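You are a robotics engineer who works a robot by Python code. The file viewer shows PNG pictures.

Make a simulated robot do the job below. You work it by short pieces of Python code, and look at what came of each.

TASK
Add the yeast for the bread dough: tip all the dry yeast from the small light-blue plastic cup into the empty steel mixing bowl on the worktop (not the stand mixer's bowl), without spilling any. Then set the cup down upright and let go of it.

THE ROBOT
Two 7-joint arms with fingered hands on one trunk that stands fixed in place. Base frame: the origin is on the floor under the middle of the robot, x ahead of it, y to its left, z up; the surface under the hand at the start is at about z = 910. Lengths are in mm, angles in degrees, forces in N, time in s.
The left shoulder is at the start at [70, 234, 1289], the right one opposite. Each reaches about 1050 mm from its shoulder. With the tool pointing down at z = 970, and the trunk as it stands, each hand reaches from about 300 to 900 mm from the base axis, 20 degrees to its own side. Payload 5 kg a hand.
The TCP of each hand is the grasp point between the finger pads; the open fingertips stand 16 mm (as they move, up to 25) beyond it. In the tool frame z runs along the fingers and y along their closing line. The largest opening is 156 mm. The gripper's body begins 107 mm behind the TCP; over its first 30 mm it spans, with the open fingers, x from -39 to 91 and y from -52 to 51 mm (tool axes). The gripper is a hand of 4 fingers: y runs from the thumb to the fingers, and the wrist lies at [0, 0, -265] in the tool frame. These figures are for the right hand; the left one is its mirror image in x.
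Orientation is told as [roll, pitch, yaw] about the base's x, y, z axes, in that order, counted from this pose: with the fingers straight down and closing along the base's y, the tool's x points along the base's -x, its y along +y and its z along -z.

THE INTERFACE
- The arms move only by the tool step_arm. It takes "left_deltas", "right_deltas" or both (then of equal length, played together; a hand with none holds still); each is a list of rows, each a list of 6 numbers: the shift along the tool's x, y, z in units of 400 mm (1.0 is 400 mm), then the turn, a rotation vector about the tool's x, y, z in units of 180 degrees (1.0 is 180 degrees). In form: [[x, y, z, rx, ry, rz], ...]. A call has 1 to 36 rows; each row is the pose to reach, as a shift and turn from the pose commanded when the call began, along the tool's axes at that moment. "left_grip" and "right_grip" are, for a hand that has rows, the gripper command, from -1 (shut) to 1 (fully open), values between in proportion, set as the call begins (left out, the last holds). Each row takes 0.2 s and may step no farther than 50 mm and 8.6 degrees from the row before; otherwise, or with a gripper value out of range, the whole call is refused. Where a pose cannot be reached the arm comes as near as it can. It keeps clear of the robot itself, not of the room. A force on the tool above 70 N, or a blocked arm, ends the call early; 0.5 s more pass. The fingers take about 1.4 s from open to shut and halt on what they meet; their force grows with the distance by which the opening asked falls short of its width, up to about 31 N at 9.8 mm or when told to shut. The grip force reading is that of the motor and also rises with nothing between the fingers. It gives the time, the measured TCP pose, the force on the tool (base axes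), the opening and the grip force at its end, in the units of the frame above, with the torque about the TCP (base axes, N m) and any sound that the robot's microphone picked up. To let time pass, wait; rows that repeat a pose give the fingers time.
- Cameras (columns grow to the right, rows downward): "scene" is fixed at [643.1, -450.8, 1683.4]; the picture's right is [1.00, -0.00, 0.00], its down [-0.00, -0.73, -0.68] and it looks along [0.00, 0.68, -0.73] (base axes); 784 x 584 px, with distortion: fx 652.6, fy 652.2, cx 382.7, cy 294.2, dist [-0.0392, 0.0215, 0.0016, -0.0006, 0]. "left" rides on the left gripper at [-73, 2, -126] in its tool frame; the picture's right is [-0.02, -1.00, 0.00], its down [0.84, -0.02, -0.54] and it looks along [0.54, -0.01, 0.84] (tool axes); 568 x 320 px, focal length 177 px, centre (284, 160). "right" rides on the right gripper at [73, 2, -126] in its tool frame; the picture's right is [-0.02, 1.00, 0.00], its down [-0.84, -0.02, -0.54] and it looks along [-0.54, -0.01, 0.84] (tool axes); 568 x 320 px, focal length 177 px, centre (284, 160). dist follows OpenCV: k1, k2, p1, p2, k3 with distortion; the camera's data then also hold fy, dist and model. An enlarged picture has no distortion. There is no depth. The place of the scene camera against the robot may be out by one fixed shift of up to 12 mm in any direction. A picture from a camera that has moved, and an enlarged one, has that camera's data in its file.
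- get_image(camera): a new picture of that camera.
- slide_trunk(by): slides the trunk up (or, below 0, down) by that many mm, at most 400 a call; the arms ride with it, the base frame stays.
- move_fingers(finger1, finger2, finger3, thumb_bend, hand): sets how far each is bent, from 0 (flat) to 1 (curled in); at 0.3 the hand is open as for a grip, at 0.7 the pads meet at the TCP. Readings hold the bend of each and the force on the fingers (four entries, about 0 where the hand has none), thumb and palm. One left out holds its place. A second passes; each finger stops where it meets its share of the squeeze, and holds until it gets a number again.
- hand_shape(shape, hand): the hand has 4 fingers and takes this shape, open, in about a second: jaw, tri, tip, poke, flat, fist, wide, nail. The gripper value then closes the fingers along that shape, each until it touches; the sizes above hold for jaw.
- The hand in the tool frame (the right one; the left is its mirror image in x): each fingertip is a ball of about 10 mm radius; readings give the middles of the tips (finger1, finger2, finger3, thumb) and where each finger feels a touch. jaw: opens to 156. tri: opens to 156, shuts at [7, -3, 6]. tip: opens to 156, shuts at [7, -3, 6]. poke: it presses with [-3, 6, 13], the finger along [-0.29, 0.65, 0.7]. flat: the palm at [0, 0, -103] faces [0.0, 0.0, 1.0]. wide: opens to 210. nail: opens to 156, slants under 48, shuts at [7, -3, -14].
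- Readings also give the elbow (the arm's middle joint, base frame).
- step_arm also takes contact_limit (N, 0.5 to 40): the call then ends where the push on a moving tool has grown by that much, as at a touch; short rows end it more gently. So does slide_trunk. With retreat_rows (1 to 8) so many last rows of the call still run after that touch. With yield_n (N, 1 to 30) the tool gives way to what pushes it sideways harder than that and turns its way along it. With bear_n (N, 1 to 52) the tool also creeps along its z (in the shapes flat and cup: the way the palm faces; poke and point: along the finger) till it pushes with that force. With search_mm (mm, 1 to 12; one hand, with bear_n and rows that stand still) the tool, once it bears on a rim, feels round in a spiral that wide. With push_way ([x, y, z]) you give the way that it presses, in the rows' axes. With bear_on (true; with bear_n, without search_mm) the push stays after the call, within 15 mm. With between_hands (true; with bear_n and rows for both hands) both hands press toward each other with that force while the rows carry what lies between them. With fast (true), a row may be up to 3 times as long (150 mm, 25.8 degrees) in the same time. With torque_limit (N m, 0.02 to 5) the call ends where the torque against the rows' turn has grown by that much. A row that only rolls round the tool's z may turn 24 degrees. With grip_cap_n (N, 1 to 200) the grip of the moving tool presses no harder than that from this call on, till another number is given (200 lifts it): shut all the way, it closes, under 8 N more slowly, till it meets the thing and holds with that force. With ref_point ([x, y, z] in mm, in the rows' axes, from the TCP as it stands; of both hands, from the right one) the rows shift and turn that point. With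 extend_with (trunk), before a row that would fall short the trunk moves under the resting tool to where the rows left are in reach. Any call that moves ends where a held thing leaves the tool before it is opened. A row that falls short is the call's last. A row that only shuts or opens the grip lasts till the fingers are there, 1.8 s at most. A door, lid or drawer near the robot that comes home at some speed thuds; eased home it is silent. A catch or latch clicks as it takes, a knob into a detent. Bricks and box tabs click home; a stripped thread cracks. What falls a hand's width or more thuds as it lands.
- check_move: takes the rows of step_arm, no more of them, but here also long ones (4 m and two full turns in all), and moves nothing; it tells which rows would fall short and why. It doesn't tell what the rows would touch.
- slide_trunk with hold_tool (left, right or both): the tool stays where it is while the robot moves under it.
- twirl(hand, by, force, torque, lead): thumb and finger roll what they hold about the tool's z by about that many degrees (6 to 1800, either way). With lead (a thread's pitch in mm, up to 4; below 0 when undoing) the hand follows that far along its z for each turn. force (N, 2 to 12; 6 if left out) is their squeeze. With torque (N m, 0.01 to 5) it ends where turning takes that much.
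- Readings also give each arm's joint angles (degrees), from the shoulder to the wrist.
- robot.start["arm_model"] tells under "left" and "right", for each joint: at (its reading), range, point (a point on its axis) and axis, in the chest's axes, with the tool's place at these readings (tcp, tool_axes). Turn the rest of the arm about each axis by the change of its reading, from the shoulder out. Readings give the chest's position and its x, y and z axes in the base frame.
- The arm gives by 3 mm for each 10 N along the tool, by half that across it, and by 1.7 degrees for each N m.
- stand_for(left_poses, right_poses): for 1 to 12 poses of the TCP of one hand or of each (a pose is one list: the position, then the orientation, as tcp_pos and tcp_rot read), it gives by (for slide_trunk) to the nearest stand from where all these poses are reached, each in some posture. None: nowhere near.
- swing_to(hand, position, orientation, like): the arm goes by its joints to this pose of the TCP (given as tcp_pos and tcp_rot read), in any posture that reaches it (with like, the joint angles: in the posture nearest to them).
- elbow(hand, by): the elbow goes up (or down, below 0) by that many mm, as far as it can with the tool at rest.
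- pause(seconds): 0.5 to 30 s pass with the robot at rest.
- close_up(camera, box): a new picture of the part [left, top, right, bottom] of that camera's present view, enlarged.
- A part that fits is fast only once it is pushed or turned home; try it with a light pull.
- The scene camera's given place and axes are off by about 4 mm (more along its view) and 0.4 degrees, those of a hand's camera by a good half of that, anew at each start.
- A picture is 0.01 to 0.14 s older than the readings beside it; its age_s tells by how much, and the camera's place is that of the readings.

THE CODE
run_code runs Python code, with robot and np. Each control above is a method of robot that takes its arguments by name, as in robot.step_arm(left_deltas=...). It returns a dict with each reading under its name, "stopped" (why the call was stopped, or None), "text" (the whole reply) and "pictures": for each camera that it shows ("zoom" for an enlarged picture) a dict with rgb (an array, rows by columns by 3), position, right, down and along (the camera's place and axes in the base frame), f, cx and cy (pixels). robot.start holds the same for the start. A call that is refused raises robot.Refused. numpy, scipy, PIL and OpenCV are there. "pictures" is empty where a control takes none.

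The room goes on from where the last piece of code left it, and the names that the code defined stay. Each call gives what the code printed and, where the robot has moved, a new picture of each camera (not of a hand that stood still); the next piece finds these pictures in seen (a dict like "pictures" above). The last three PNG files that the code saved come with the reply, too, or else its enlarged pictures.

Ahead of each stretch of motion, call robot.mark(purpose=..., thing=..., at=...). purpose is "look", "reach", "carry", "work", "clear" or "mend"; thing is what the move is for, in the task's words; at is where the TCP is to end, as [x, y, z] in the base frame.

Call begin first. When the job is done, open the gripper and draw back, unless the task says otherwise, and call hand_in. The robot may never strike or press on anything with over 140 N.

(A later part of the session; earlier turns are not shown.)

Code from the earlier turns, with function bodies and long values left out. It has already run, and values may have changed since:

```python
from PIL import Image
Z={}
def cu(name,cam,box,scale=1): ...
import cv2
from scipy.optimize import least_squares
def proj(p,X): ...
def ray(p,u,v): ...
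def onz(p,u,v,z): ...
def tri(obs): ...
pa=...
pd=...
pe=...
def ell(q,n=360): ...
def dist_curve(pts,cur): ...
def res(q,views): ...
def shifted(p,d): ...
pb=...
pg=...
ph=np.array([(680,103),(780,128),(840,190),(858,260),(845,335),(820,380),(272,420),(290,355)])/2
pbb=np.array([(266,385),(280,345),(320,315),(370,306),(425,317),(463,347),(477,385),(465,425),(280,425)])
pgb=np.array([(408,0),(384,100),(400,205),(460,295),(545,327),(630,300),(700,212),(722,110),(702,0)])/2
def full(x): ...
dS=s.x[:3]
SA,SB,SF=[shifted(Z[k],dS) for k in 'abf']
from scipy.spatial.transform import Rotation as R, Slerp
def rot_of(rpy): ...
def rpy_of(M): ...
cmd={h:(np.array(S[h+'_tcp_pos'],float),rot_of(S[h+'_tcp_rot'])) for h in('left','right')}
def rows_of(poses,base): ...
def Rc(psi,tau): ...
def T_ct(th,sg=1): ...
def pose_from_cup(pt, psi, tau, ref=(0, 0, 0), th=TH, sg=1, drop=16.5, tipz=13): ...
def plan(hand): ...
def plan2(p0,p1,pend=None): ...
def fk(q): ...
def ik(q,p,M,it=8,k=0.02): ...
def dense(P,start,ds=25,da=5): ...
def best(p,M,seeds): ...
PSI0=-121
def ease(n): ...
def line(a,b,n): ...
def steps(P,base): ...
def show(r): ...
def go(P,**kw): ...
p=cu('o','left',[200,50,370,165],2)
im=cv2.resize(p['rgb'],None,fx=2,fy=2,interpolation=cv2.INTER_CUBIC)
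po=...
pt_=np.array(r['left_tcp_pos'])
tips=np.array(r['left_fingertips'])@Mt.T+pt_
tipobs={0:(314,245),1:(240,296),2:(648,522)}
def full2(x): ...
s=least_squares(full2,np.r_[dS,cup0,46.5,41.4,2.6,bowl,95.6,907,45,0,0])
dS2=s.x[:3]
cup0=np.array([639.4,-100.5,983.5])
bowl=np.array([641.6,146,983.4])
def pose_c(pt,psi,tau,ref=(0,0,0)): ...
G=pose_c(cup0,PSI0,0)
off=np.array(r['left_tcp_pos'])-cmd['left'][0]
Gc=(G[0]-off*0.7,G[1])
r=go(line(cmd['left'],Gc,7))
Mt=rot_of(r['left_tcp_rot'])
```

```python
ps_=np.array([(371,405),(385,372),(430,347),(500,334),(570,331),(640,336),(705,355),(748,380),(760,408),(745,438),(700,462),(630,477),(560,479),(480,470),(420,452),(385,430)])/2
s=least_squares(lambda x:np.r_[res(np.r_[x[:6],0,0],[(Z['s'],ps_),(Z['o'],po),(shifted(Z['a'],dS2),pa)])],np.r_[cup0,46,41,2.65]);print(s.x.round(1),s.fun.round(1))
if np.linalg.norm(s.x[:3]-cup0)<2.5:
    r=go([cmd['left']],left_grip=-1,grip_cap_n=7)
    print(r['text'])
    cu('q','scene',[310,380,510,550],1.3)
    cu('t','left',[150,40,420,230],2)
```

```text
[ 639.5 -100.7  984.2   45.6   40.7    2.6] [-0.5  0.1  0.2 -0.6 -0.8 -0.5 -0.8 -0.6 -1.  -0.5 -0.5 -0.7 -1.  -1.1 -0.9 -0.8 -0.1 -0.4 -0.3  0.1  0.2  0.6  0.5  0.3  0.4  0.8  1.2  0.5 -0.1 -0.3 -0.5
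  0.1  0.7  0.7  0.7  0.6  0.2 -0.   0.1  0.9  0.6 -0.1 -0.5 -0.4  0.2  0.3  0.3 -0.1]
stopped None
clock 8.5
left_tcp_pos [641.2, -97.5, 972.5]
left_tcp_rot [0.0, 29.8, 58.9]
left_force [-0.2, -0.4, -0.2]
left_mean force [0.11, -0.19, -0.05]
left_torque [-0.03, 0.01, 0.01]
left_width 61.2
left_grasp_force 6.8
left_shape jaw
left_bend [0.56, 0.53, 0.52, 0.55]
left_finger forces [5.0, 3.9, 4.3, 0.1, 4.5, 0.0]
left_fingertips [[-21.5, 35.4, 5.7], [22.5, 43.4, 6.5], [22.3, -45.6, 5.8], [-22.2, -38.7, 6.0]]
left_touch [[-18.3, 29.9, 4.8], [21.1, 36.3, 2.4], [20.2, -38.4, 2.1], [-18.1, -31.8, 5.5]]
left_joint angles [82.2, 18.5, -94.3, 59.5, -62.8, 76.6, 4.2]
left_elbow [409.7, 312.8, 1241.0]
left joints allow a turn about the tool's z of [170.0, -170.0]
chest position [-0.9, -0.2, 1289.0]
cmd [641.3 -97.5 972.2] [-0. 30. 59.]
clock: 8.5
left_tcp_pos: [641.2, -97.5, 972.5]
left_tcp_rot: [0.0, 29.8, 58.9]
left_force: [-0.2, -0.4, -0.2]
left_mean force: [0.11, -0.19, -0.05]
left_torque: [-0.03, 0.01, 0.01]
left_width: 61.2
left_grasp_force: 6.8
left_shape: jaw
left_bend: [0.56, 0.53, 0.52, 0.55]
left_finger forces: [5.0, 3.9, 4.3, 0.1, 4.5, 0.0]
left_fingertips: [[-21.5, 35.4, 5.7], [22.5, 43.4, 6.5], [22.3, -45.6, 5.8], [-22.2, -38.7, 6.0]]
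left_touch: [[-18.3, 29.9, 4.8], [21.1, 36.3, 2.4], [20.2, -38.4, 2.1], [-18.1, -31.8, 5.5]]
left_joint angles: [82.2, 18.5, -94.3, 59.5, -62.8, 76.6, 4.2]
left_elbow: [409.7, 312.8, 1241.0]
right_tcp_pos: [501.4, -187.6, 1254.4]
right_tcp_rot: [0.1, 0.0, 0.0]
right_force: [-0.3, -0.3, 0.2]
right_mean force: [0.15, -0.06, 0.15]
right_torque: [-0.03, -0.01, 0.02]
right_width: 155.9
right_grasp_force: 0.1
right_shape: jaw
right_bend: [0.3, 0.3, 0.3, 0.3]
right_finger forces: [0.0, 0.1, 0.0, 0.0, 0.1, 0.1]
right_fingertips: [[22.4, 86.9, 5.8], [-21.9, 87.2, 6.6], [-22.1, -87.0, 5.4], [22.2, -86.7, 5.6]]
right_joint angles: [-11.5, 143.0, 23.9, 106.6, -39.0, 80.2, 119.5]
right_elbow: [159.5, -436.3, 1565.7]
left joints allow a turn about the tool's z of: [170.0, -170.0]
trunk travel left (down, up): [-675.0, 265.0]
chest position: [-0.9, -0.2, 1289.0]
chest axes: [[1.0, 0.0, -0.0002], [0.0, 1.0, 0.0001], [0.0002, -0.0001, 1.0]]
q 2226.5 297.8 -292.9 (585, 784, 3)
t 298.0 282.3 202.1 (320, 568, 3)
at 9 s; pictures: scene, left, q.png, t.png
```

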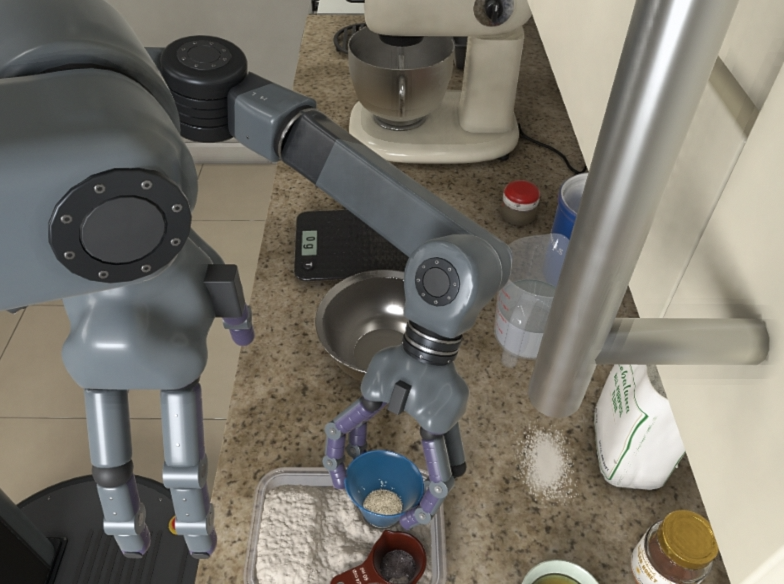

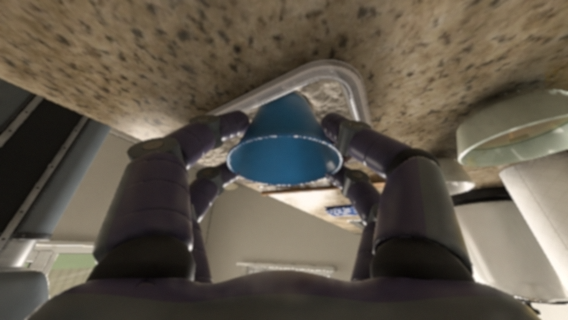

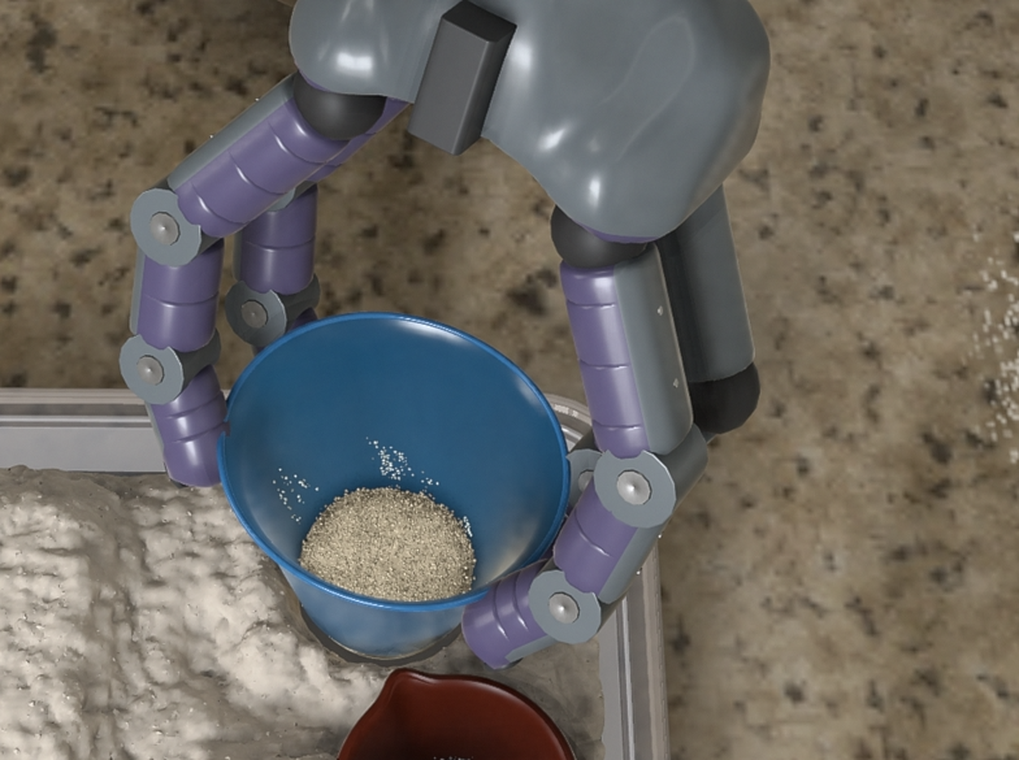

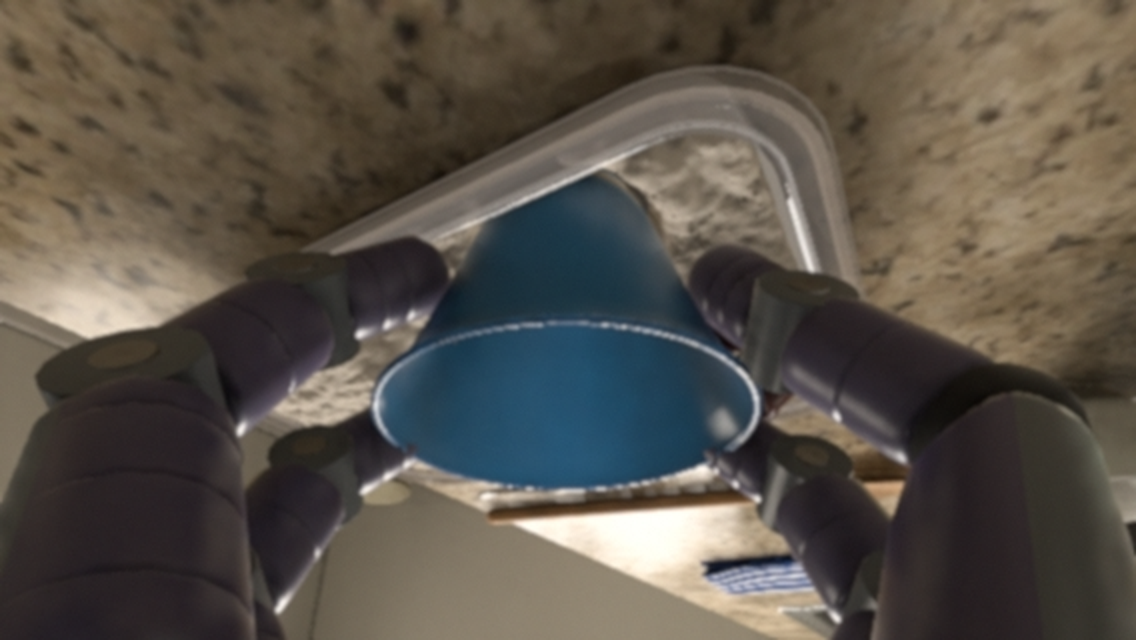

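```python
pt2=np.array([(372,405),(385,370),(430,340),(500,323),(570,319),(640,325),(705,345),(750,378),(762,408),(750,438),(690,470),(630,485),(560,488),(490,482),(440,466),(385,432)])/2
pq=np.array([(218,450),(230,398),(270,348),(330,318),(385,313),(450,325),(510,362),(555,420),(571,480),(555,540),(505,585),(440,608),(390,610),(330,595),(270,553),(230,500)])/1.3
s=least_squares(lambda x:np.r_[res(np.r_[x[:3],45.6,40.7,x[3:]],[(Z['t'],pt2),(shifted(Z['q'],dS2),pq)])],np.r_[cup0,2.62,0,0]);print(s.x.round(3),s.fun.round(1))
Rt=R.from_rotvec([s.x[4],s.x[5],0]).as_matrix();print('axis',Rt[:,2].round(3),np.degrees(np.arccos(Rt[2,2])))
pm=np.array(r['left_tcp_pos']);Mm=rot_of(r['left_tcp_rot'])
Cw=Rt@Rc(PSI0,0)
T_CT=Cw.T@Mm; tcp_c=Cw.T@(pm-s.x[:3]);print(T_CT.round(3),tcp_c.round(1))
def PC(pt,psi,tau,ref=(0,0,0)):
    C=Rc(psi,tau);return (np.array(pt,float)+C@(tcp_c-np.array(ref,float)),C@T_CT)
def cup_of(pose):
    C=pose[1]@T_CT.T;return pose[0]-C@tcp_c,C
LIP=(40.7,0,0)
from scipy.interpolate import PchipInterpolator as PI
th_=np.linspace(0,2*np.pi,24,endpoint=False)
cup_pts=np.vstack([np.c_[(41-k*18)*np.cos(th_),(46-k*23)*np.sin(th_),-74*k+0*th_] for k in(0,.25,.5,.75,1)])
hand_pts=np.array([(x,y,z) for x in(-35,35) for y,z in[(sg*a_,b_) for sg in(-1,1) for a_,b_ in((40,16),(55,10),(70,-20),(80,-50),(65,-90))]]+[(x,y,z) for x in(-91,42) for y in(-52,0,52) for z in(-103,-137)]+[(60*np.cos(t),60*np.sin(t),z) for t in th_ for z in(-150,-200,-265,-320)])
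def clear_bowl(X):
    rho=np.hypot(X[:,0]-bowl[0],X[:,1]-bowl[1]);d=np.hypot(rho-np.clip(rho,84,96),np.maximum(X[:,2]-bowl[2],0));return d.min()
def audit(P):
    for p,M in P:
        c,C=cup_of((p,M));Xc=cup_pts@C.T+c;Xh=hand_pts@M.T+p
        cab=(639+0.515*(1666-Xh[:,2])-Xh[:,0]).min()
        print(p.round(),'tilt %.0f cupmin %.0f cup-bowl %.0f hand-bowl %.0f handmin %.0f cab %.0f'%(np.degrees(np.arccos(C[2,2])),Xc[:,2].min(),clear_bowl(Xc),clear_bowl(Xh),Xh[:,2].min(),cab))
def lip_xy(psi,back=6): return bowl[:2]-back*np.array([np.cos(np.radians(psi)),np.sin(np.radians(psi))])
def carry(p1):
    c0,C0=cup_of(cmd['left']);tau0=np.degrees(np.arcsin(C0[:,2]@Rc(PSI0,0)[:,0]))
    end=PC(np.r_[lip_xy(p1),1038],p1,45,LIP);ce,_=cup_of(end)
    K=np.array([np.r_[c0,PSI0,tau0],np.r_[c0+[0,0,42],PSI0,tau0],[640,-60,1078,PSI0-18,4],[650,45,1088,PSI0+0.62*(p1-PSI0),24],np.r_[ce,p1,45]])
    tk=[0,5,9,15,24];f=PI(np.r_[-1,tk,25],np.vstack([K[0],K,K[-1]]))
    P=[PC(k[:3],k[3],k[4]) for k in f(np.arange(1,25))]
    dR=R.from_matrix(cmd['left'][1]@PC(K[0,:3],K[0,3],K[0,4])[1].T).as_rotvec()
    return [(p,R.from_rotvec(dR*np.clip((12-i)/7,0,1)).as_matrix()@M) for i,(p,M) in enumerate(P)]
lipz=PI([45,60,75,90,105,120,130,140],[1038,1025,1012,1003,1002,1008,1016,1028])
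def pourpose(p1,tau): return PC(np.r_[lip_xy(p1),lipz(tau)],p1,tau,LIP)
for p1 in(-205,-210,-215,-220,-225):
    P=carry(p1)[2::3]+[pourpose(p1,t) for t in list(range(52,131,6))+list(range(120,44,-15))]
    print(p1,robot.check_move(left_deltas=rows_of(P,cmd['left']))['text'].split('\n')[0])
P=carry(-215);print(steps(P,cmd['left']));audit(P);audit([pourpose(-215,t) for t in range(50,141,10)])
```

```text
[641.041 -98.934 985.574   2.652  -0.038   0.003] [-1.1 -0.9 -0.2 -0.2 -0.1  0.1 -0.3 -1.3 -1.9 -1.  -0.8 -0.1 -0.   0.4 -0.1 -0.5 -0.2 -0.6 -0.6 -0.2 -0.3  0.  -0.5 -0.4  0.4  0.6 -0.5 -0.7 -0.4 -0.4 -1.2
 -0.5]
axis [0.003 0.038 0.999] 2.154457549520981
[[ 0.884 -0.001  0.468]
 [ 0.007 -1.    -0.016]
 [ 0.468  0.017 -0.884]] [ -1.7  -0.8 -13. ]
-205 every row is in reach
-210 every row is in reach
-215 every row is in reach
-220 every row is in reach
-225 left hand would fall short: row 22, 23 (row 22: joint 7 at its end (1 is at the shoulder); short by 7.0 mm and 8.0 degrees; another posture of the arm reaches the last pose; with extend_with the robot looks for a place from which the rows are in reach)
(np.float64(20.059394917919306), np.float64(8.263349801424425))
[641. -97. 975.] tilt 2 cupmin 913 cup-bowl 107 hand-bowl 37 handmin 944 cab 76
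[641. -97. 982.] tilt 2 cupmin 920 cup-bowl 107 hand-bowl 44 handmin 951 cab 72
[641. -97. 992.] tilt 2 cupmin 930 cup-bowl 108 hand-bowl 54 handmin 961 cab 67
[ 641.  -97. 1003.] tilt 2 cupmin 942 cup-bowl 111 hand-bowl 65 handmin 972 cab 61
[ 641.  -97. 1014.] tilt 2 cupmin 952 cup-bowl 115 hand-bowl 75 handmin 983 cab 56
[ 641.  -94. 1027.] tilt 2 cupmin 966 cup-bowl 114 hand-bowl 88 handmin 996 cab 46
[ 641.  -84. 1043.] tilt 1 cupmin 982 cup-bowl 109 hand-bowl 88 handmin 1013 cab 31
[ 641.  -71. 1057.] tilt 2 cupmin 995 cup-bowl 99 hand-bowl 82 handmin 1027 cab 17
[ 641.  -58. 1065.] tilt 4 cupmin 1003 cup-bowl 87 hand-bowl 76 handmin 1036 cab 9
[ 643.  -43. 1068.] tilt 7 cupmin 1005 cup-bowl 72 hand-bowl 71 handmin 1040 cab 6
[ 645.  -25. 1071.] tilt 10 cupmin 1006 cup-bowl 57 hand-bowl 67 handmin 1044 cab 6
[ 648.   -5. 1073.] tilt 14 cupmin 1008 cup-bowl 43 hand-bowl 67 handmin 1048 cab 10
[ 651.   15. 1075.] tilt 17 cupmin 1009 cup-bowl 33 hand-bowl 70 handmin 1052 cab 19
[ 654.   32. 1076.] tilt 21 cupmin 1010 cup-bowl 29 hand-bowl 73 handmin 1055 cab 30
[ 657.   46. 1077.] tilt 24 cupmin 1011 cup-bowl 28 hand-bowl 76 handmin 1058 cab 42
[ 660.   58. 1076.] tilt 27 cupmin 1011 cup-bowl 27 hand-bowl 78 handmin 1059 cab 54
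[ 663.   69. 1075.] tilt 30 cupmin 1010 cup-bowl 26 hand-bowl 75 handmin 1057 cab 68
[ 666.   81. 1073.] tilt 33 cupmin 1008 cup-bowl 25 hand-bowl 69 handmin 1053 cab 81
[ 670.   91. 1070.] tilt 36 cupmin 1006 cup-bowl 24 hand-bowl 65 handmin 1048 cab 95
[ 673.  101. 1067.] tilt 39 cupmin 1004 cup-bowl 23 hand-bowl 62 handmin 1044 cab 107
[ 675.  109. 1064.] tilt 41 cupmin 1002 cup-bowl 21 hand-bowl 61 handmin 1039 cab 116
[ 677.  115. 1061.] tilt 43 cupmin 1000 cup-bowl 21 hand-bowl 61 handmin 1036 cab 123
[ 679.  119. 1059.] tilt 45 cupmin 999 cup-bowl 20 hand-bowl 61 handmin 1034 cab 124
[ 679.  121. 1059.] tilt 45 cupmin 998 cup-bowl 20 hand-bowl 61 handmin 1033 cab 124
[ 678.  122. 1058.] tilt 50 cupmin 1000 cup-bowl 19 hand-bowl 58 handmin 1029 cab 136
[ 674.  125. 1055.] tilt 60 cupmin 1003 cup-bowl 21 hand-bowl 52 handmin 1023 cab 163
[ 669.  128. 1051.] tilt 70 cupmin 1007 cup-bowl 24 hand-bowl 46 handmin 1016 cab 188
[ 664.  132. 1048.] tilt 80 cupmin 1008 cup-bowl 29 hand-bowl 41 handmin 1010 cab 216
[ 658.  136. 1045.] tilt 90 cupmin 1003 cup-bowl 38 hand-bowl 38 handmin 1007 cab 236
[ 651.  140. 1046.] tilt 100 cupmin 1002 cup-bowl 49 hand-bowl 37 handmin 1008 cab 244
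[ 645.  145. 1047.] tilt 110 cupmin 1003 cup-bowl 59 hand-bowl 33 handmin 1008 cab 252
[ 639.  149. 1051.] tilt 120 cupmin 1008 cup-bowl 61 hand-bowl 24 handmin 980 cab 261
[ 633.  153. 1057.] tilt 130 cupmin 1016 cup-bowl 65 hand-bowl 13 handmin 931 cab 268
[ 627.  157. 1065.] tilt 140 cupmin 1028 cup-bowl 72 hand-bowl 5 handmin 889 cab 275
at 12 s; pictures: scene
```

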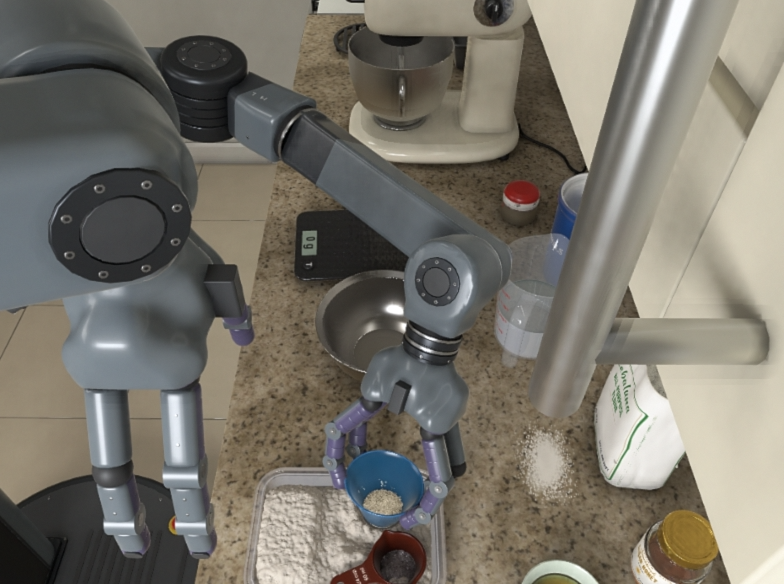

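```python
P1=-213
def carry(p1):
    c0,C0=cup_of(cmd['left']);tau0=np.degrees(np.arcsin(C0[:,2]@Rc(PSI0,0)[:,0]))
    end=PC(np.r_[lip_xy(p1),1038],p1,45,LIP);ce,_=cup_of(end)
    K=np.array([np.r_[c0,PSI0,tau0],np.r_[c0+[0,0,42],PSI0,tau0],[636,-68,1072,PSI0-8,13],[645,35,1084,PSI0+0.52*(p1-PSI0),29],np.r_[ce,p1,45]])
    tk=[0,6,10,16,26];f=PI(np.r_[-1,tk,27],np.vstack([K[0],K,K[-1]]))
    P=[PC(k[:3],k[3],k[4]) for k in f(np.arange(1,27))]
    dR=R.from_matrix(cmd['left'][1]@PC(K[0,:3],K[0,3],K[0,4])[1].T).as_rotvec()
    return [(p,R.from_rotvec(dR*np.clip((12-i)/7,0,1)).as_matrix()@M) for i,(p,M) in enumerate(P)]
lipz=PI([45,60,75,90,105,120,130,140],[1038,1025,1012,1003,1003,1013,1030,1055])
P=carry(P1);print(steps(P,cmd['left']));audit(P[::2])
ok=robot.check_move(left_deltas=rows_of(P+[pourpose(P1,t) for t in range(55,131,10)],cmd['left']))['text'].split('\n')[0];print(ok)
if 'every row' in ok and steps(P,cmd['left'])[1]<8.5:
    robot.mark(purpose='carry',thing='small light-blue plastic cup of dry yeast',at=[float(v) for v in P[-1][0].round()])
    r=go(P)
    cu('u','scene',[290,200,490,400],1.3)
    cu('v','left',[150,40,420,230],2)
```

```text
(np.float64(19.72956809944821), np.float64(8.349962244224885))
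[641. -97. 974.] tilt 2 cupmin 912 cup-bowl 107 hand-bowl 36 handmin 943 cab 76
[641. -97. 987.] tilt 2 cupmin 925 cup-bowl 108 hand-bowl 48 handmin 955 cab 70
[ 641.  -97. 1005.] tilt 2 cupmin 943 cup-bowl 112 hand-bowl 66 handmin 974 cab 61
[ 641.  -94. 1026.] tilt 1 cupmin 964 cup-bowl 115 hand-bowl 89 handmin 995 cab 50
[ 638.  -75. 1052.] tilt 9 cupmin 988 cup-bowl 98 hand-bowl 86 handmin 1025 cab 45
[ 639.  -50. 1063.] tilt 16 cupmin 998 cup-bowl 72 hand-bowl 76 handmin 1040 cab 47
[ 644.  -14. 1069.] tilt 22 cupmin 1003 cup-bowl 44 hand-bowl 68 handmin 1049 cab 51
[ 650.   23. 1073.] tilt 27 cupmin 1007 cup-bowl 28 hand-bowl 74 handmin 1056 cab 64
[ 655.   49. 1073.] tilt 31 cupmin 1008 cup-bowl 25 hand-bowl 75 handmin 1055 cab 80
[ 662.   73. 1071.] tilt 35 cupmin 1007 cup-bowl 23 hand-bowl 68 handmin 1050 cab 99
[ 670.   94. 1066.] tilt 40 cupmin 1004 cup-bowl 21 hand-bowl 60 handmin 1043 cab 115
[ 676.  111. 1062.] tilt 43 cupmin 1001 cup-bowl 20 hand-bowl 60 handmin 1037 cab 124
[ 679.  121. 1059.] tilt 45 cupmin 999 cup-bowl 20 hand-bowl 61 handmin 1033 cab 124
every row is in reach
stopped None
clock 19.7
left_tcp_pos [680.2, 122.9, 1057.8]
left_tcp_rot [0.8, -17.1, -32.3]
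left_force [-0.2, -0.2, -0.6]
left_torque [-0.02, 0.0, -0.02]
left_width 61.4
left_grasp_force 7.2
left_shape jaw
left_bend [0.56, 0.53, 0.52, 0.55]
left_finger forces [5.1, 3.6, 4.3, 0.1, 4.5, 0.0]
left_fingertips [[-21.5, 35.4, 5.7], [22.5, 43.4, 6.5], [21.4, -43.9, 6.7], [-22.2, -38.7, 6.0]]
left_touch [[-17.6, 30.0, 4.8], [20.6, 36.3, 2.2], [20.0, -38.4, 2.2], [-17.8, -32.0, 4.5]]
left_joint angles [97.8, 48.2, -96.8, 91.4, -88.9, 72.2, -78.7]
left_elbow [328.2, 474.0, 1321.3]
left joints allow a turn about the tool's z of [90.0, -250.0]
chest position [0.5, -0.4, 1290.6]
cmd [ 680.   122.1 1058.8] [  0.8 -17.1 -32.6]
u 1902.6 370.5 275.5 (585, 784, 3)
v 298.0 282.3 202.1 (320, 568, 3)
at 20 s; pictures: scene, left, u.png, v.png
```

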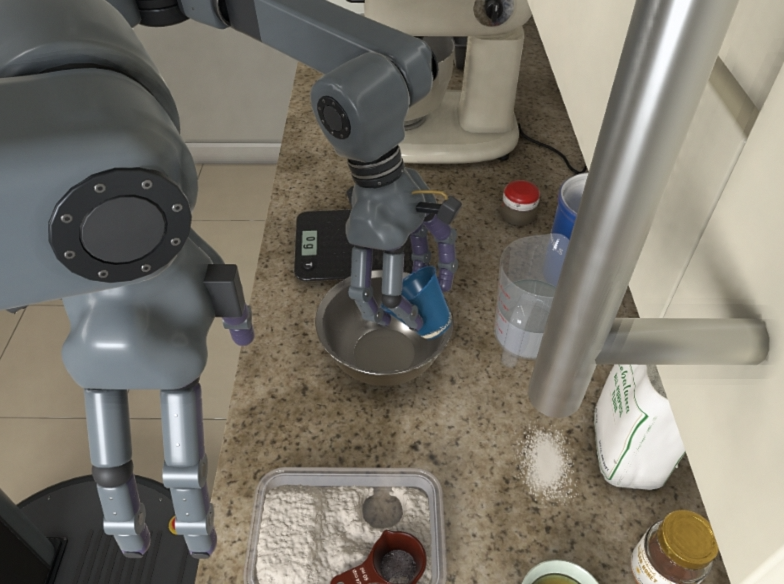

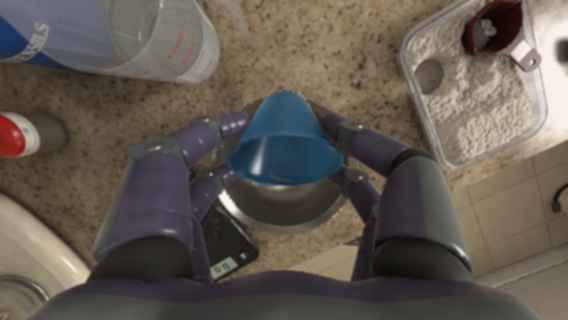

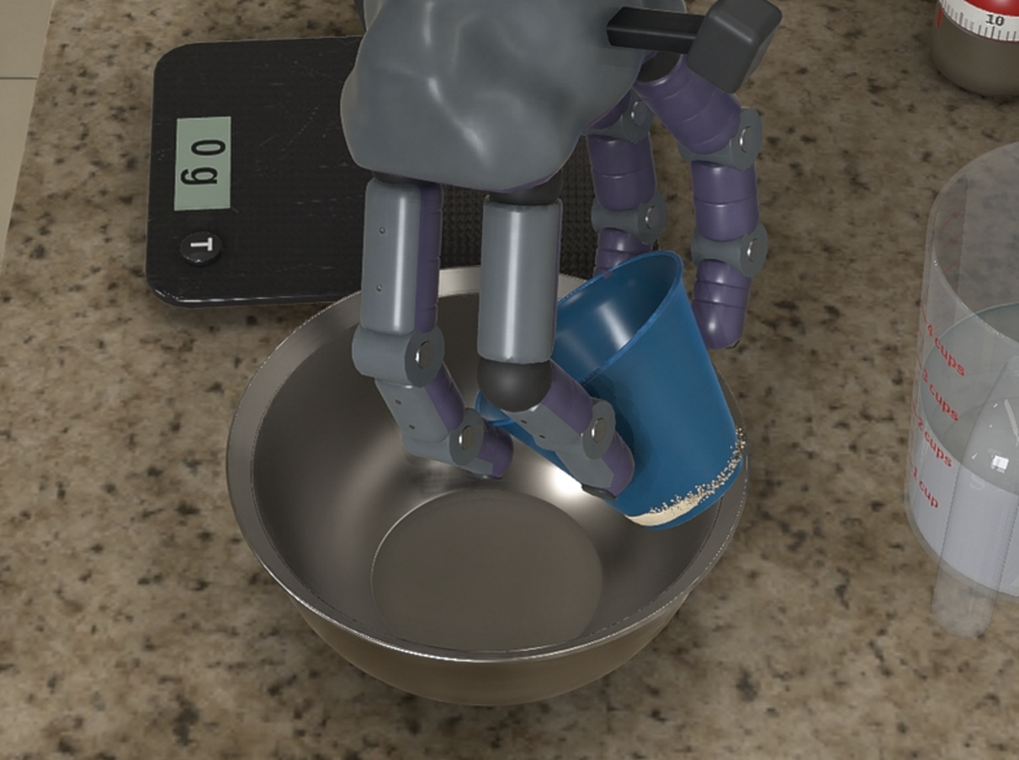

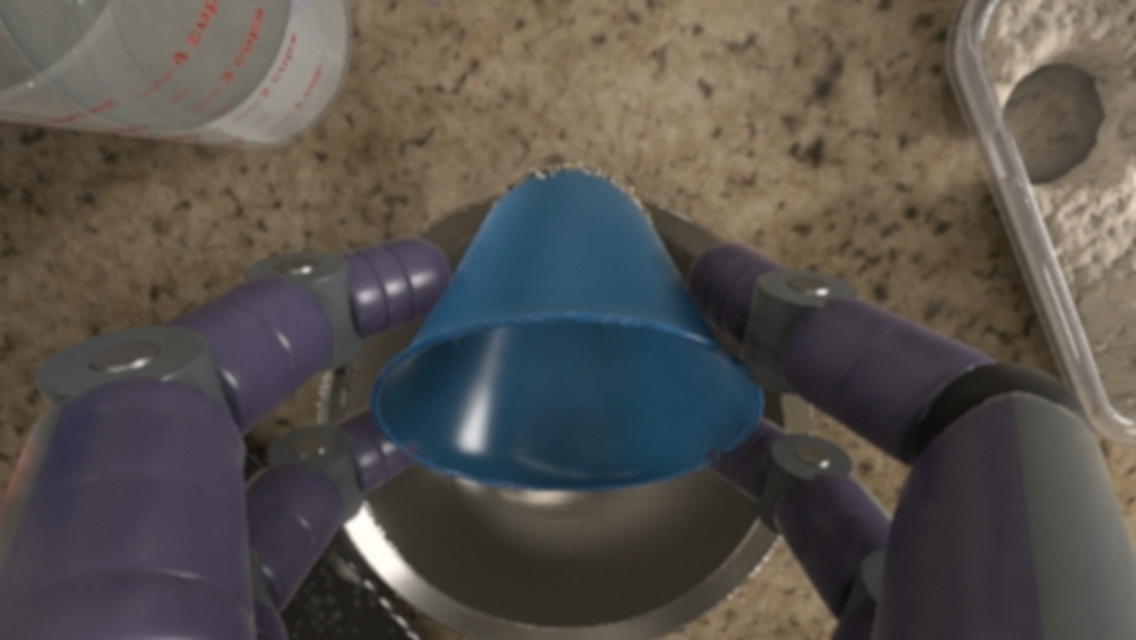

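```python
f=PI([-1,0,7,22,23],[45,45,72,104,104])
P=[pourpose(P1,t) for t in f(np.arange(1,23))];print(steps(P,cmd['left']))
ok=robot.check_move(left_deltas=rows_of(P+[pourpose(P1,t) for t in range(107,131,3)],cmd['left']))['text'].split('\n')[0];print(ok)
if 'every row' in ok:
    robot.mark(purpose='work',thing='tip the dry yeast into the steel mixing bowl',at=[float(v) for v in pourpose(P1,124)[0].round()])
    r=go(P)
    cu('u','scene',[270,220,470,400],1.3)
    cu('v','left',[150,40,420,230],2)
```

```text
(np.float64(3.3231761833177202), np.float64(5.1578686712114425))
every row is in reach
stopped None
clock 24.9
left_tcp_pos [648.2, 143.1, 1048.0]
left_tcp_rot [-0.9, -76.3, -31.2]
left_force [-0.2, -0.3, -0.4]
left_torque [0.0, -0.02, 0.03]
left_width 61.1
left_grasp_force 7.1
left_shape jaw
left_bend [0.57, 0.53, 0.52, 0.55]
left_finger forces [5.2, 3.6, 4.1, 0.0, 4.4, 0.0]
left_fingertips [[-21.5, 35.4, 5.7], [21.9, 42.7, 5.4], [21.4, -43.9, 6.7], [-22.2, -38.7, 6.0]]
left_touch [[-18.1, 29.1, 4.7], [19.5, 37.0, 1.8], [20.0, -37.3, 1.9], [-18.4, -31.2, 5.1]]
left_joint angles [35.7, 78.8, -51.1, 126.2, -164.7, 14.5, -29.0]
left_elbow [141.4, 571.6, 1225.7]
left joints allow a turn about the tool's z of [140.0, -320.0]
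chest position [0.5, -0.1, 1286.5]
cmd [ 649.1  142.1 1047.3] [ -0.7 -76.1 -31.4]
u 2115.8 433.2 241.1 (585, 784, 3)
v 298.0 282.3 202.1 (320, 568, 3)
at 25 s; pictures: scene, left, u.png, v.png
```

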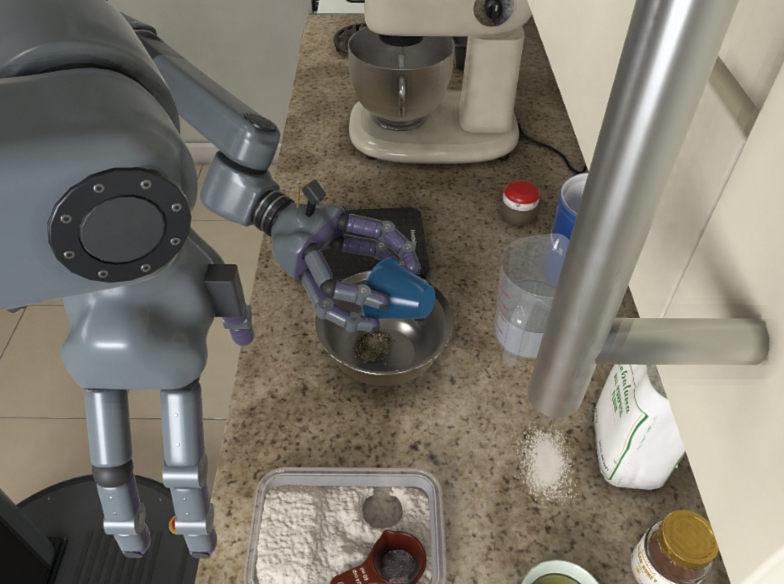

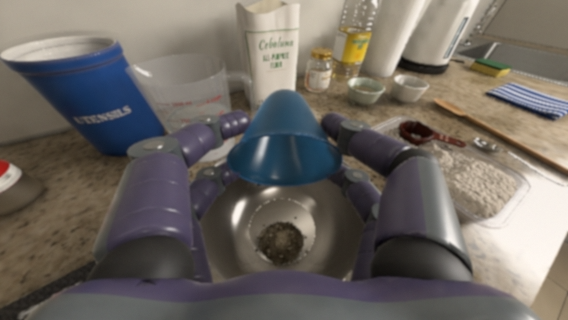

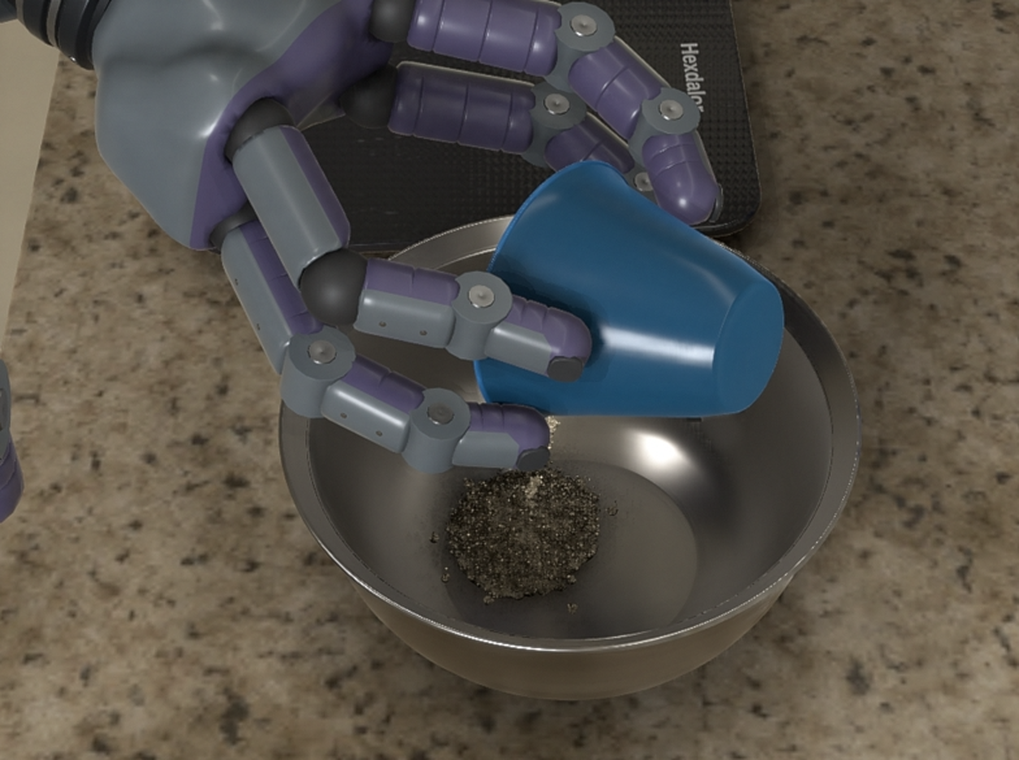

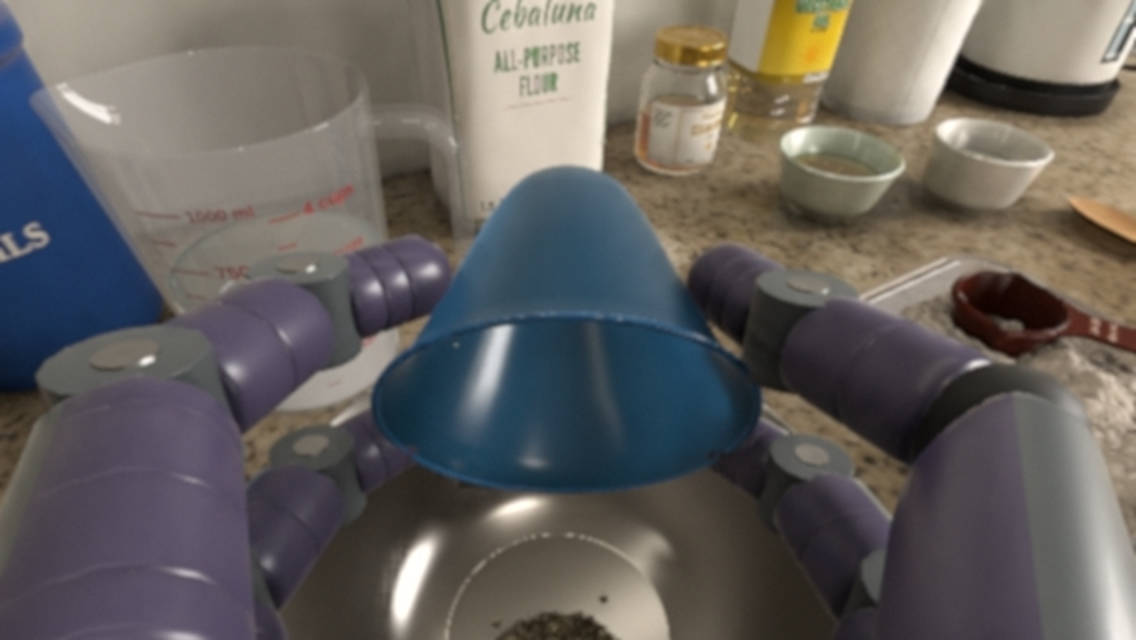

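```python
f=PI([-1,0,11,12],[104,104,124,124])
P=[pourpose(P1,t) for t in f(np.arange(1,12))];P+=[P[-1]]*5;print(steps(P,cmd['left']))
ok=robot.check_move(left_deltas=rows_of(P,cmd['left']))['text'].split('\n')[0];print(ok)
if 'every row' in ok:
    r=go(P,contact_limit=6)
    cu('u','scene',[270,220,470,400],1.3)
    cu('v','left',[170,80,400,320],2)
```

```text
(np.float64(2.9373216108864697), np.float64(2.7197595792637093))
every row is in reach
stopped None
clock 28.8
left_tcp_pos [636.1, 150.8, 1060.3]
left_tcp_rot [-174.9, -83.6, 142.6]
left_force [-0.4, -1.2, -1.2]
left_mean force [-0.06, 0.07, -0.26]
left_torque [0.05, -0.01, -0.01]
left_width 61.5
left_grasp_force 7.2
left_shape jaw
left_bend [0.57, 0.53, 0.53, 0.55]
left_finger forces [5.3, 4.1, 4.0, 0.1, 5.3, 0.0]
left_fingertips [[-21.5, 35.4, 5.7], [21.9, 42.7, 5.4], [21.4, -43.9, 6.7], [-21.8, -38.2, 6.0]]
left_touch [[-18.2, 29.9, 4.6], [20.1, 37.2, 2.4], [19.5, -37.8, 2.6], [-18.8, -31.7, 5.1]]
left_joint angles [-12.7, 55.5, -6.8, 120.5, -162.4, -6.9, -56.3]
left_elbow [57.7, 521.2, 1084.2]
left joints allow a turn about the tool's z of [110.0, -270.0]
chest position [0.5, 0.6, 1289.4]
cmd [ 636.2  150.5 1060.9] [-175.5  -83.9  143.4]
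u 2115.8 433.2 241.1 (585, 784, 3)
v 236.0 282.7 106.7 (320, 568, 3)
at 29 s; pictures: scene, left, u.png, v.png
```

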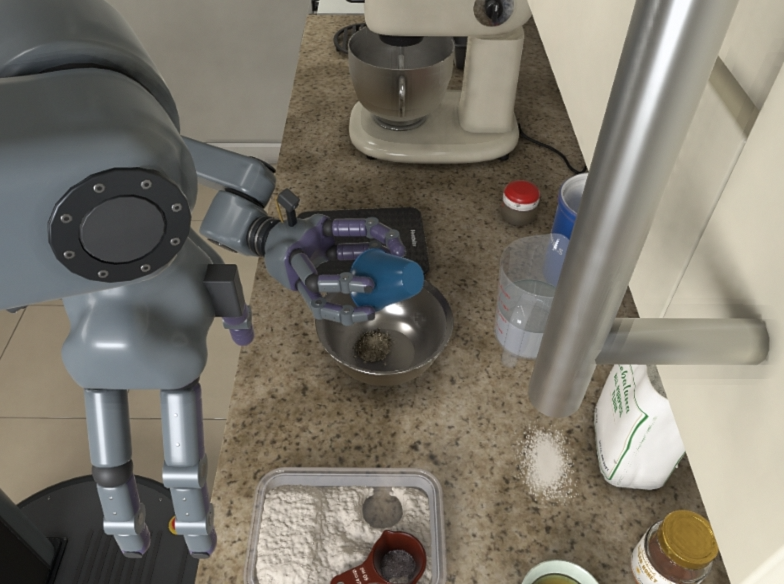

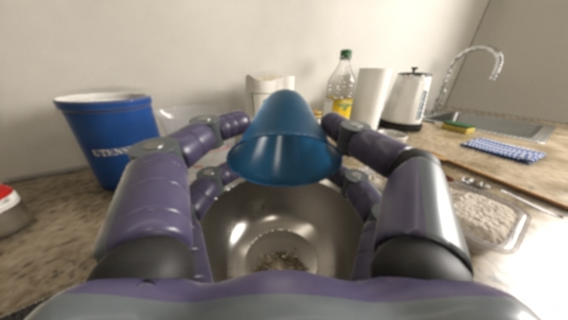

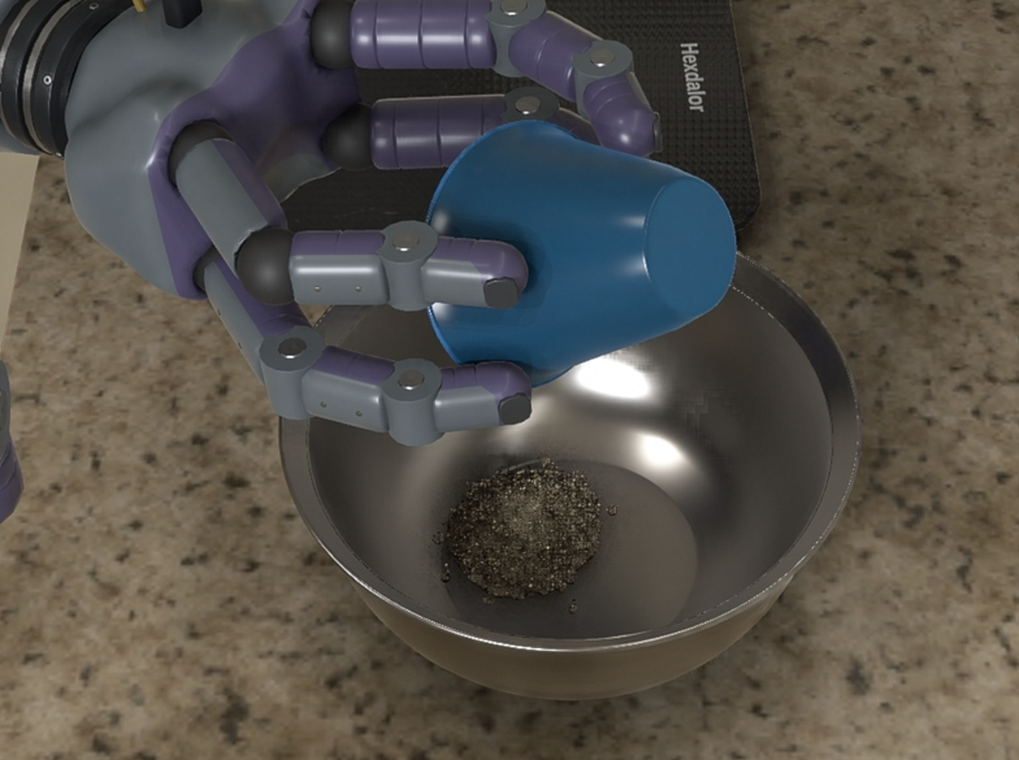

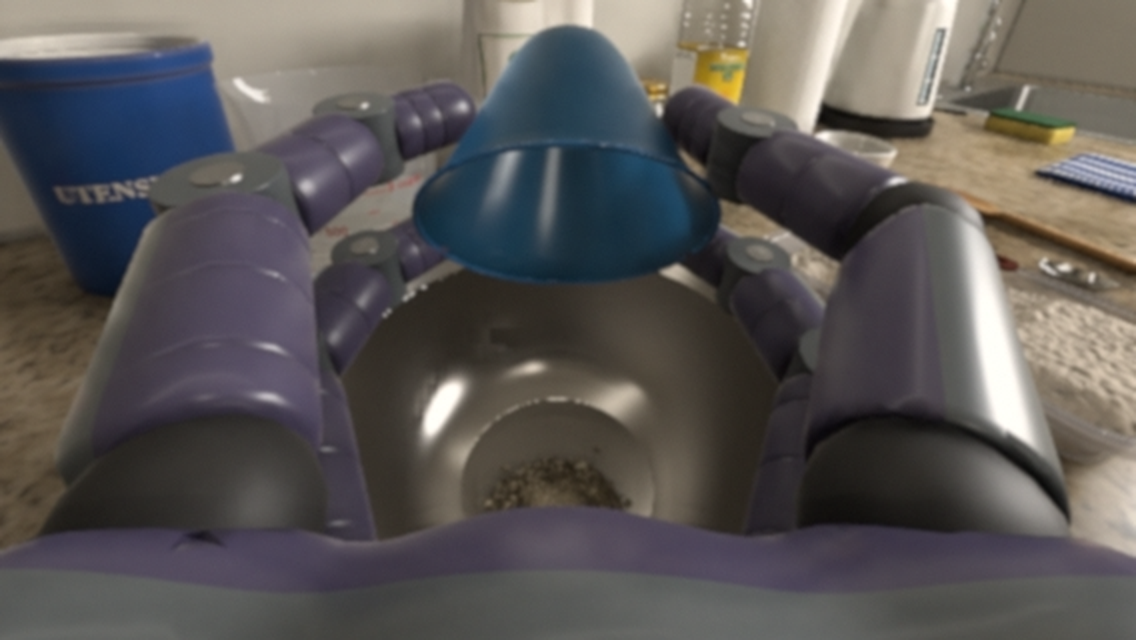

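```python
PS=-145;spot=np.array([522.,12.])
def kc(tau): c,_=cup_of(pourpose(P1,tau));return np.r_[c,P1,tau]
K=np.array([kc(124),kc(104),kc(75),np.r_[kc(48)[:3]+[-8,-3,10],P1+4,48],[590,70,1088,-178,17],[532,20,1062,PS-3,2],[*spot,1000,PS,0]])
tk=[0,5,10,15,22,27,34];f=PI(np.r_[-1,tk,35],np.vstack([K[0],K,K[-1]]))
P=[PC(k[:3],k[3],k[4]) for k in f(np.arange(1,35))]
print(steps(P,cmd['left']));audit(P)
ok=robot.check_move(left_deltas=rows_of(P+[PC([*spot,978],PS,0)],cmd['left']))['text'].split('\n')[0];print(ok)
```

```text
(np.float64(20.164316324284865), np.float64(8.49249527337537))
[ 637.  150. 1060.] tilt 123 cupmin 1017 cup-bowl 67 hand-bowl 27 handmin 973 cab 261
[ 639.  148. 1057.] tilt 119 cupmin 1013 cup-bowl 65 hand-bowl 30 handmin 989 cab 258
[ 642.  146. 1053.] tilt 114 cupmin 1009 cup-bowl 62 hand-bowl 35 handmin 1002 cab 255
[ 646.  144. 1049.] tilt 109 cupmin 1005 cup-bowl 60 hand-bowl 36 handmin 1012 cab 252
[ 649.  142. 1047.] tilt 104 cupmin 1003 cup-bowl 53 hand-bowl 36 handmin 1009 cab 248
[ 653.  140. 1047.] tilt 99 cupmin 1002 cup-bowl 48 hand-bowl 38 handmin 1008 cab 243
[ 657.  138. 1047.] tilt 93 cupmin 1003 cup-bowl 42 hand-bowl 38 handmin 1008 cab 238
[ 661.  135. 1047.] tilt 87 cupmin 1005 cup-bowl 36 hand-bowl 39 handmin 1009 cab 232
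[ 664.  133. 1048.] tilt 81 cupmin 1008 cup-bowl 31 hand-bowl 41 handmin 1011 cab 219
[ 667.  131. 1050.] tilt 75 cupmin 1010 cup-bowl 27 hand-bowl 43 handmin 1013 cab 203
[ 668.  129. 1052.] tilt 69 cupmin 1008 cup-bowl 24 hand-bowl 46 handmin 1017 cab 189
[ 670.  127. 1056.] tilt 64 cupmin 1007 cup-bowl 25 hand-bowl 51 handmin 1022 cab 175
[ 671.  125. 1061.] tilt 58 cupmin 1008 cup-bowl 26 hand-bowl 57 handmin 1029 cab 162
[ 671.  123. 1065.] tilt 53 cupmin 1009 cup-bowl 28 hand-bowl 62 handmin 1036 cab 147
[ 671.  120. 1068.] tilt 48 cupmin 1009 cup-bowl 30 hand-bowl 66 handmin 1041 cab 135
[ 668.  116. 1070.] tilt 43 cupmin 1009 cup-bowl 31 hand-bowl 68 handmin 1045 cab 128
[ 661.  111. 1072.] tilt 38 cupmin 1008 cup-bowl 33 hand-bowl 68 handmin 1049 cab 113
[ 650.  104. 1073.] tilt 34 cupmin 1009 cup-bowl 34 hand-bowl 70 handmin 1053 cab 100
[ 637.   97. 1075.] tilt 29 cupmin 1009 cup-bowl 32 hand-bowl 74 handmin 1057 cab 89
[ 622.   88. 1076.] tilt 25 cupmin 1010 cup-bowl 30 hand-bowl 74 handmin 1057 cab 82
[ 608.   80. 1076.] tilt 21 cupmin 1010 cup-bowl 27 hand-bowl 73 handmin 1055 cab 76
[ 595.   71. 1076.] tilt 17 cupmin 1011 cup-bowl 27 hand-bowl 72 handmin 1053 cab 72
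[ 582.   61. 1074.] tilt 13 cupmin 1009 cup-bowl 27 hand-bowl 71 handmin 1049 cab 72
[ 566.   49. 1069.] tilt 9 cupmin 1005 cup-bowl 27 hand-bowl 61 handmin 1042 cab 77
[ 552.   37. 1063.] tilt 6 cupmin 1000 cup-bowl 28 hand-bowl 53 handmin 1034 cab 88
[ 540.   27. 1056.] tilt 3 cupmin 994 cup-bowl 39 hand-bowl 51 handmin 1026 cab 100
[ 533.   22. 1049.] tilt 2 cupmin 987 cup-bowl 46 hand-bowl 52 handmin 1019 cab 109
[ 531.   20. 1041.] tilt 1 cupmin 979 cup-bowl 48 hand-bowl 50 handmin 1010 cab 116
[ 529.   18. 1030.] tilt 1 cupmin 969 cup-bowl 49 hand-bowl 48 handmin 999 cab 123
[ 527.   16. 1018.] tilt 1 cupmin 957 cup-bowl 48 hand-bowl 47 handmin 987 cab 131
[ 525.   15. 1007.] tilt 0 cupmin 946 cup-bowl 48 hand-bowl 45 handmin 976 cab 138
[524.  14. 997.] tilt 0 cupmin 936 cup-bowl 46 hand-bowl 42 handmin 966 cab 144
[523.  14. 990.] tilt 0 cupmin 929 cup-bowl 46 hand-bowl 41 handmin 958 cab 149
[523.  14. 987.] tilt 0 cupmin 926 cup-bowl 45 hand-bowl 40 handmin 956 cab 150
every row is in reach
at 29 s; pictures: scene
```

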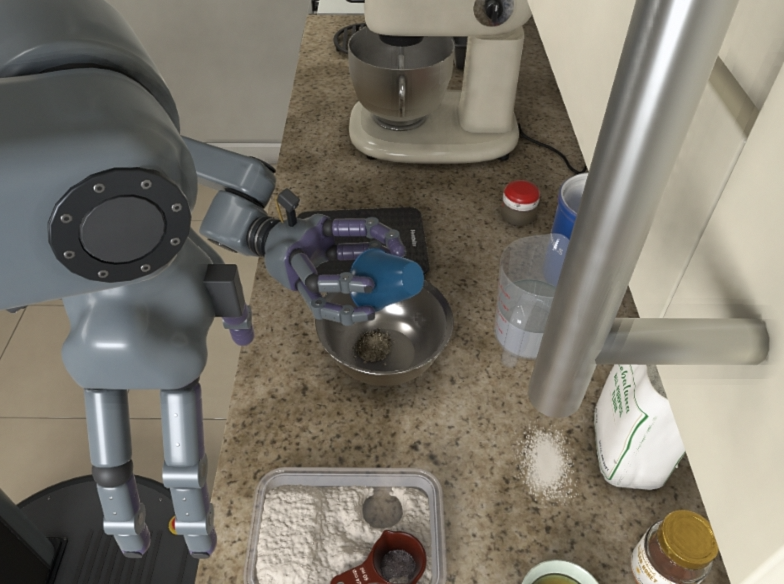

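```python
robot.mark(purpose='carry',thing='small light-blue plastic cup, set down upright',at=[float(v) for v in PC([*spot,983],PS,0)[0].round()])
r=go(P)
cu('u','scene',[220,340,380,480],1.3)
cu('v','left',[150,40,420,230],2)
cu('w','scene',[290,250,490,410],1.3)
```

```text
stopped None
clock 36.0
left_tcp_pos [523.5, 14.5, 985.8]
left_tcp_rot [0.8, 27.9, 35.5]
left_force [0.5, 0.6, 0.2]
left_torque [-0.03, -0.02, -0.02]
left_width 61.1
left_grasp_force 7.4
left_shape jaw
left_bend [0.57, 0.53, 0.53, 0.55]
left_finger forces [5.3, 3.9, 4.2, 0.0, 5.4, 0.1]
left_fingertips [[-22.4, 34.5, 6.9], [21.9, 42.7, 5.4], [21.9, -43.7, 6.4], [-21.8, -38.2, 6.0]]
left_touch [[-18.0, 28.8, 5.0], [19.7, 37.0, 1.7], [19.2, -37.2, 2.0], [-17.7, -32.1, 4.6]]
left_joint angles [73.0, 36.0, -80.0, 84.6, -75.9, 93.0, -6.8]
left_elbow [363.5, 414.4, 1207.8]
left joints allow a turn about the tool's z of [160.0, -180.0]
chest position [0.4, 1.0, 1289.8]
cmd [523.   13.7 987. ] [ 1.1 27.9 35.4]
u 2712.3 736.8 -190.6 (585, 784, 3)
v 298.0 282.3 202.1 (320, 568, 3)
w 2380.4 364.9 161.5 (585, 784, 3)
at 36 s; pictures: scene, left, u.png, v.png, w.png
```

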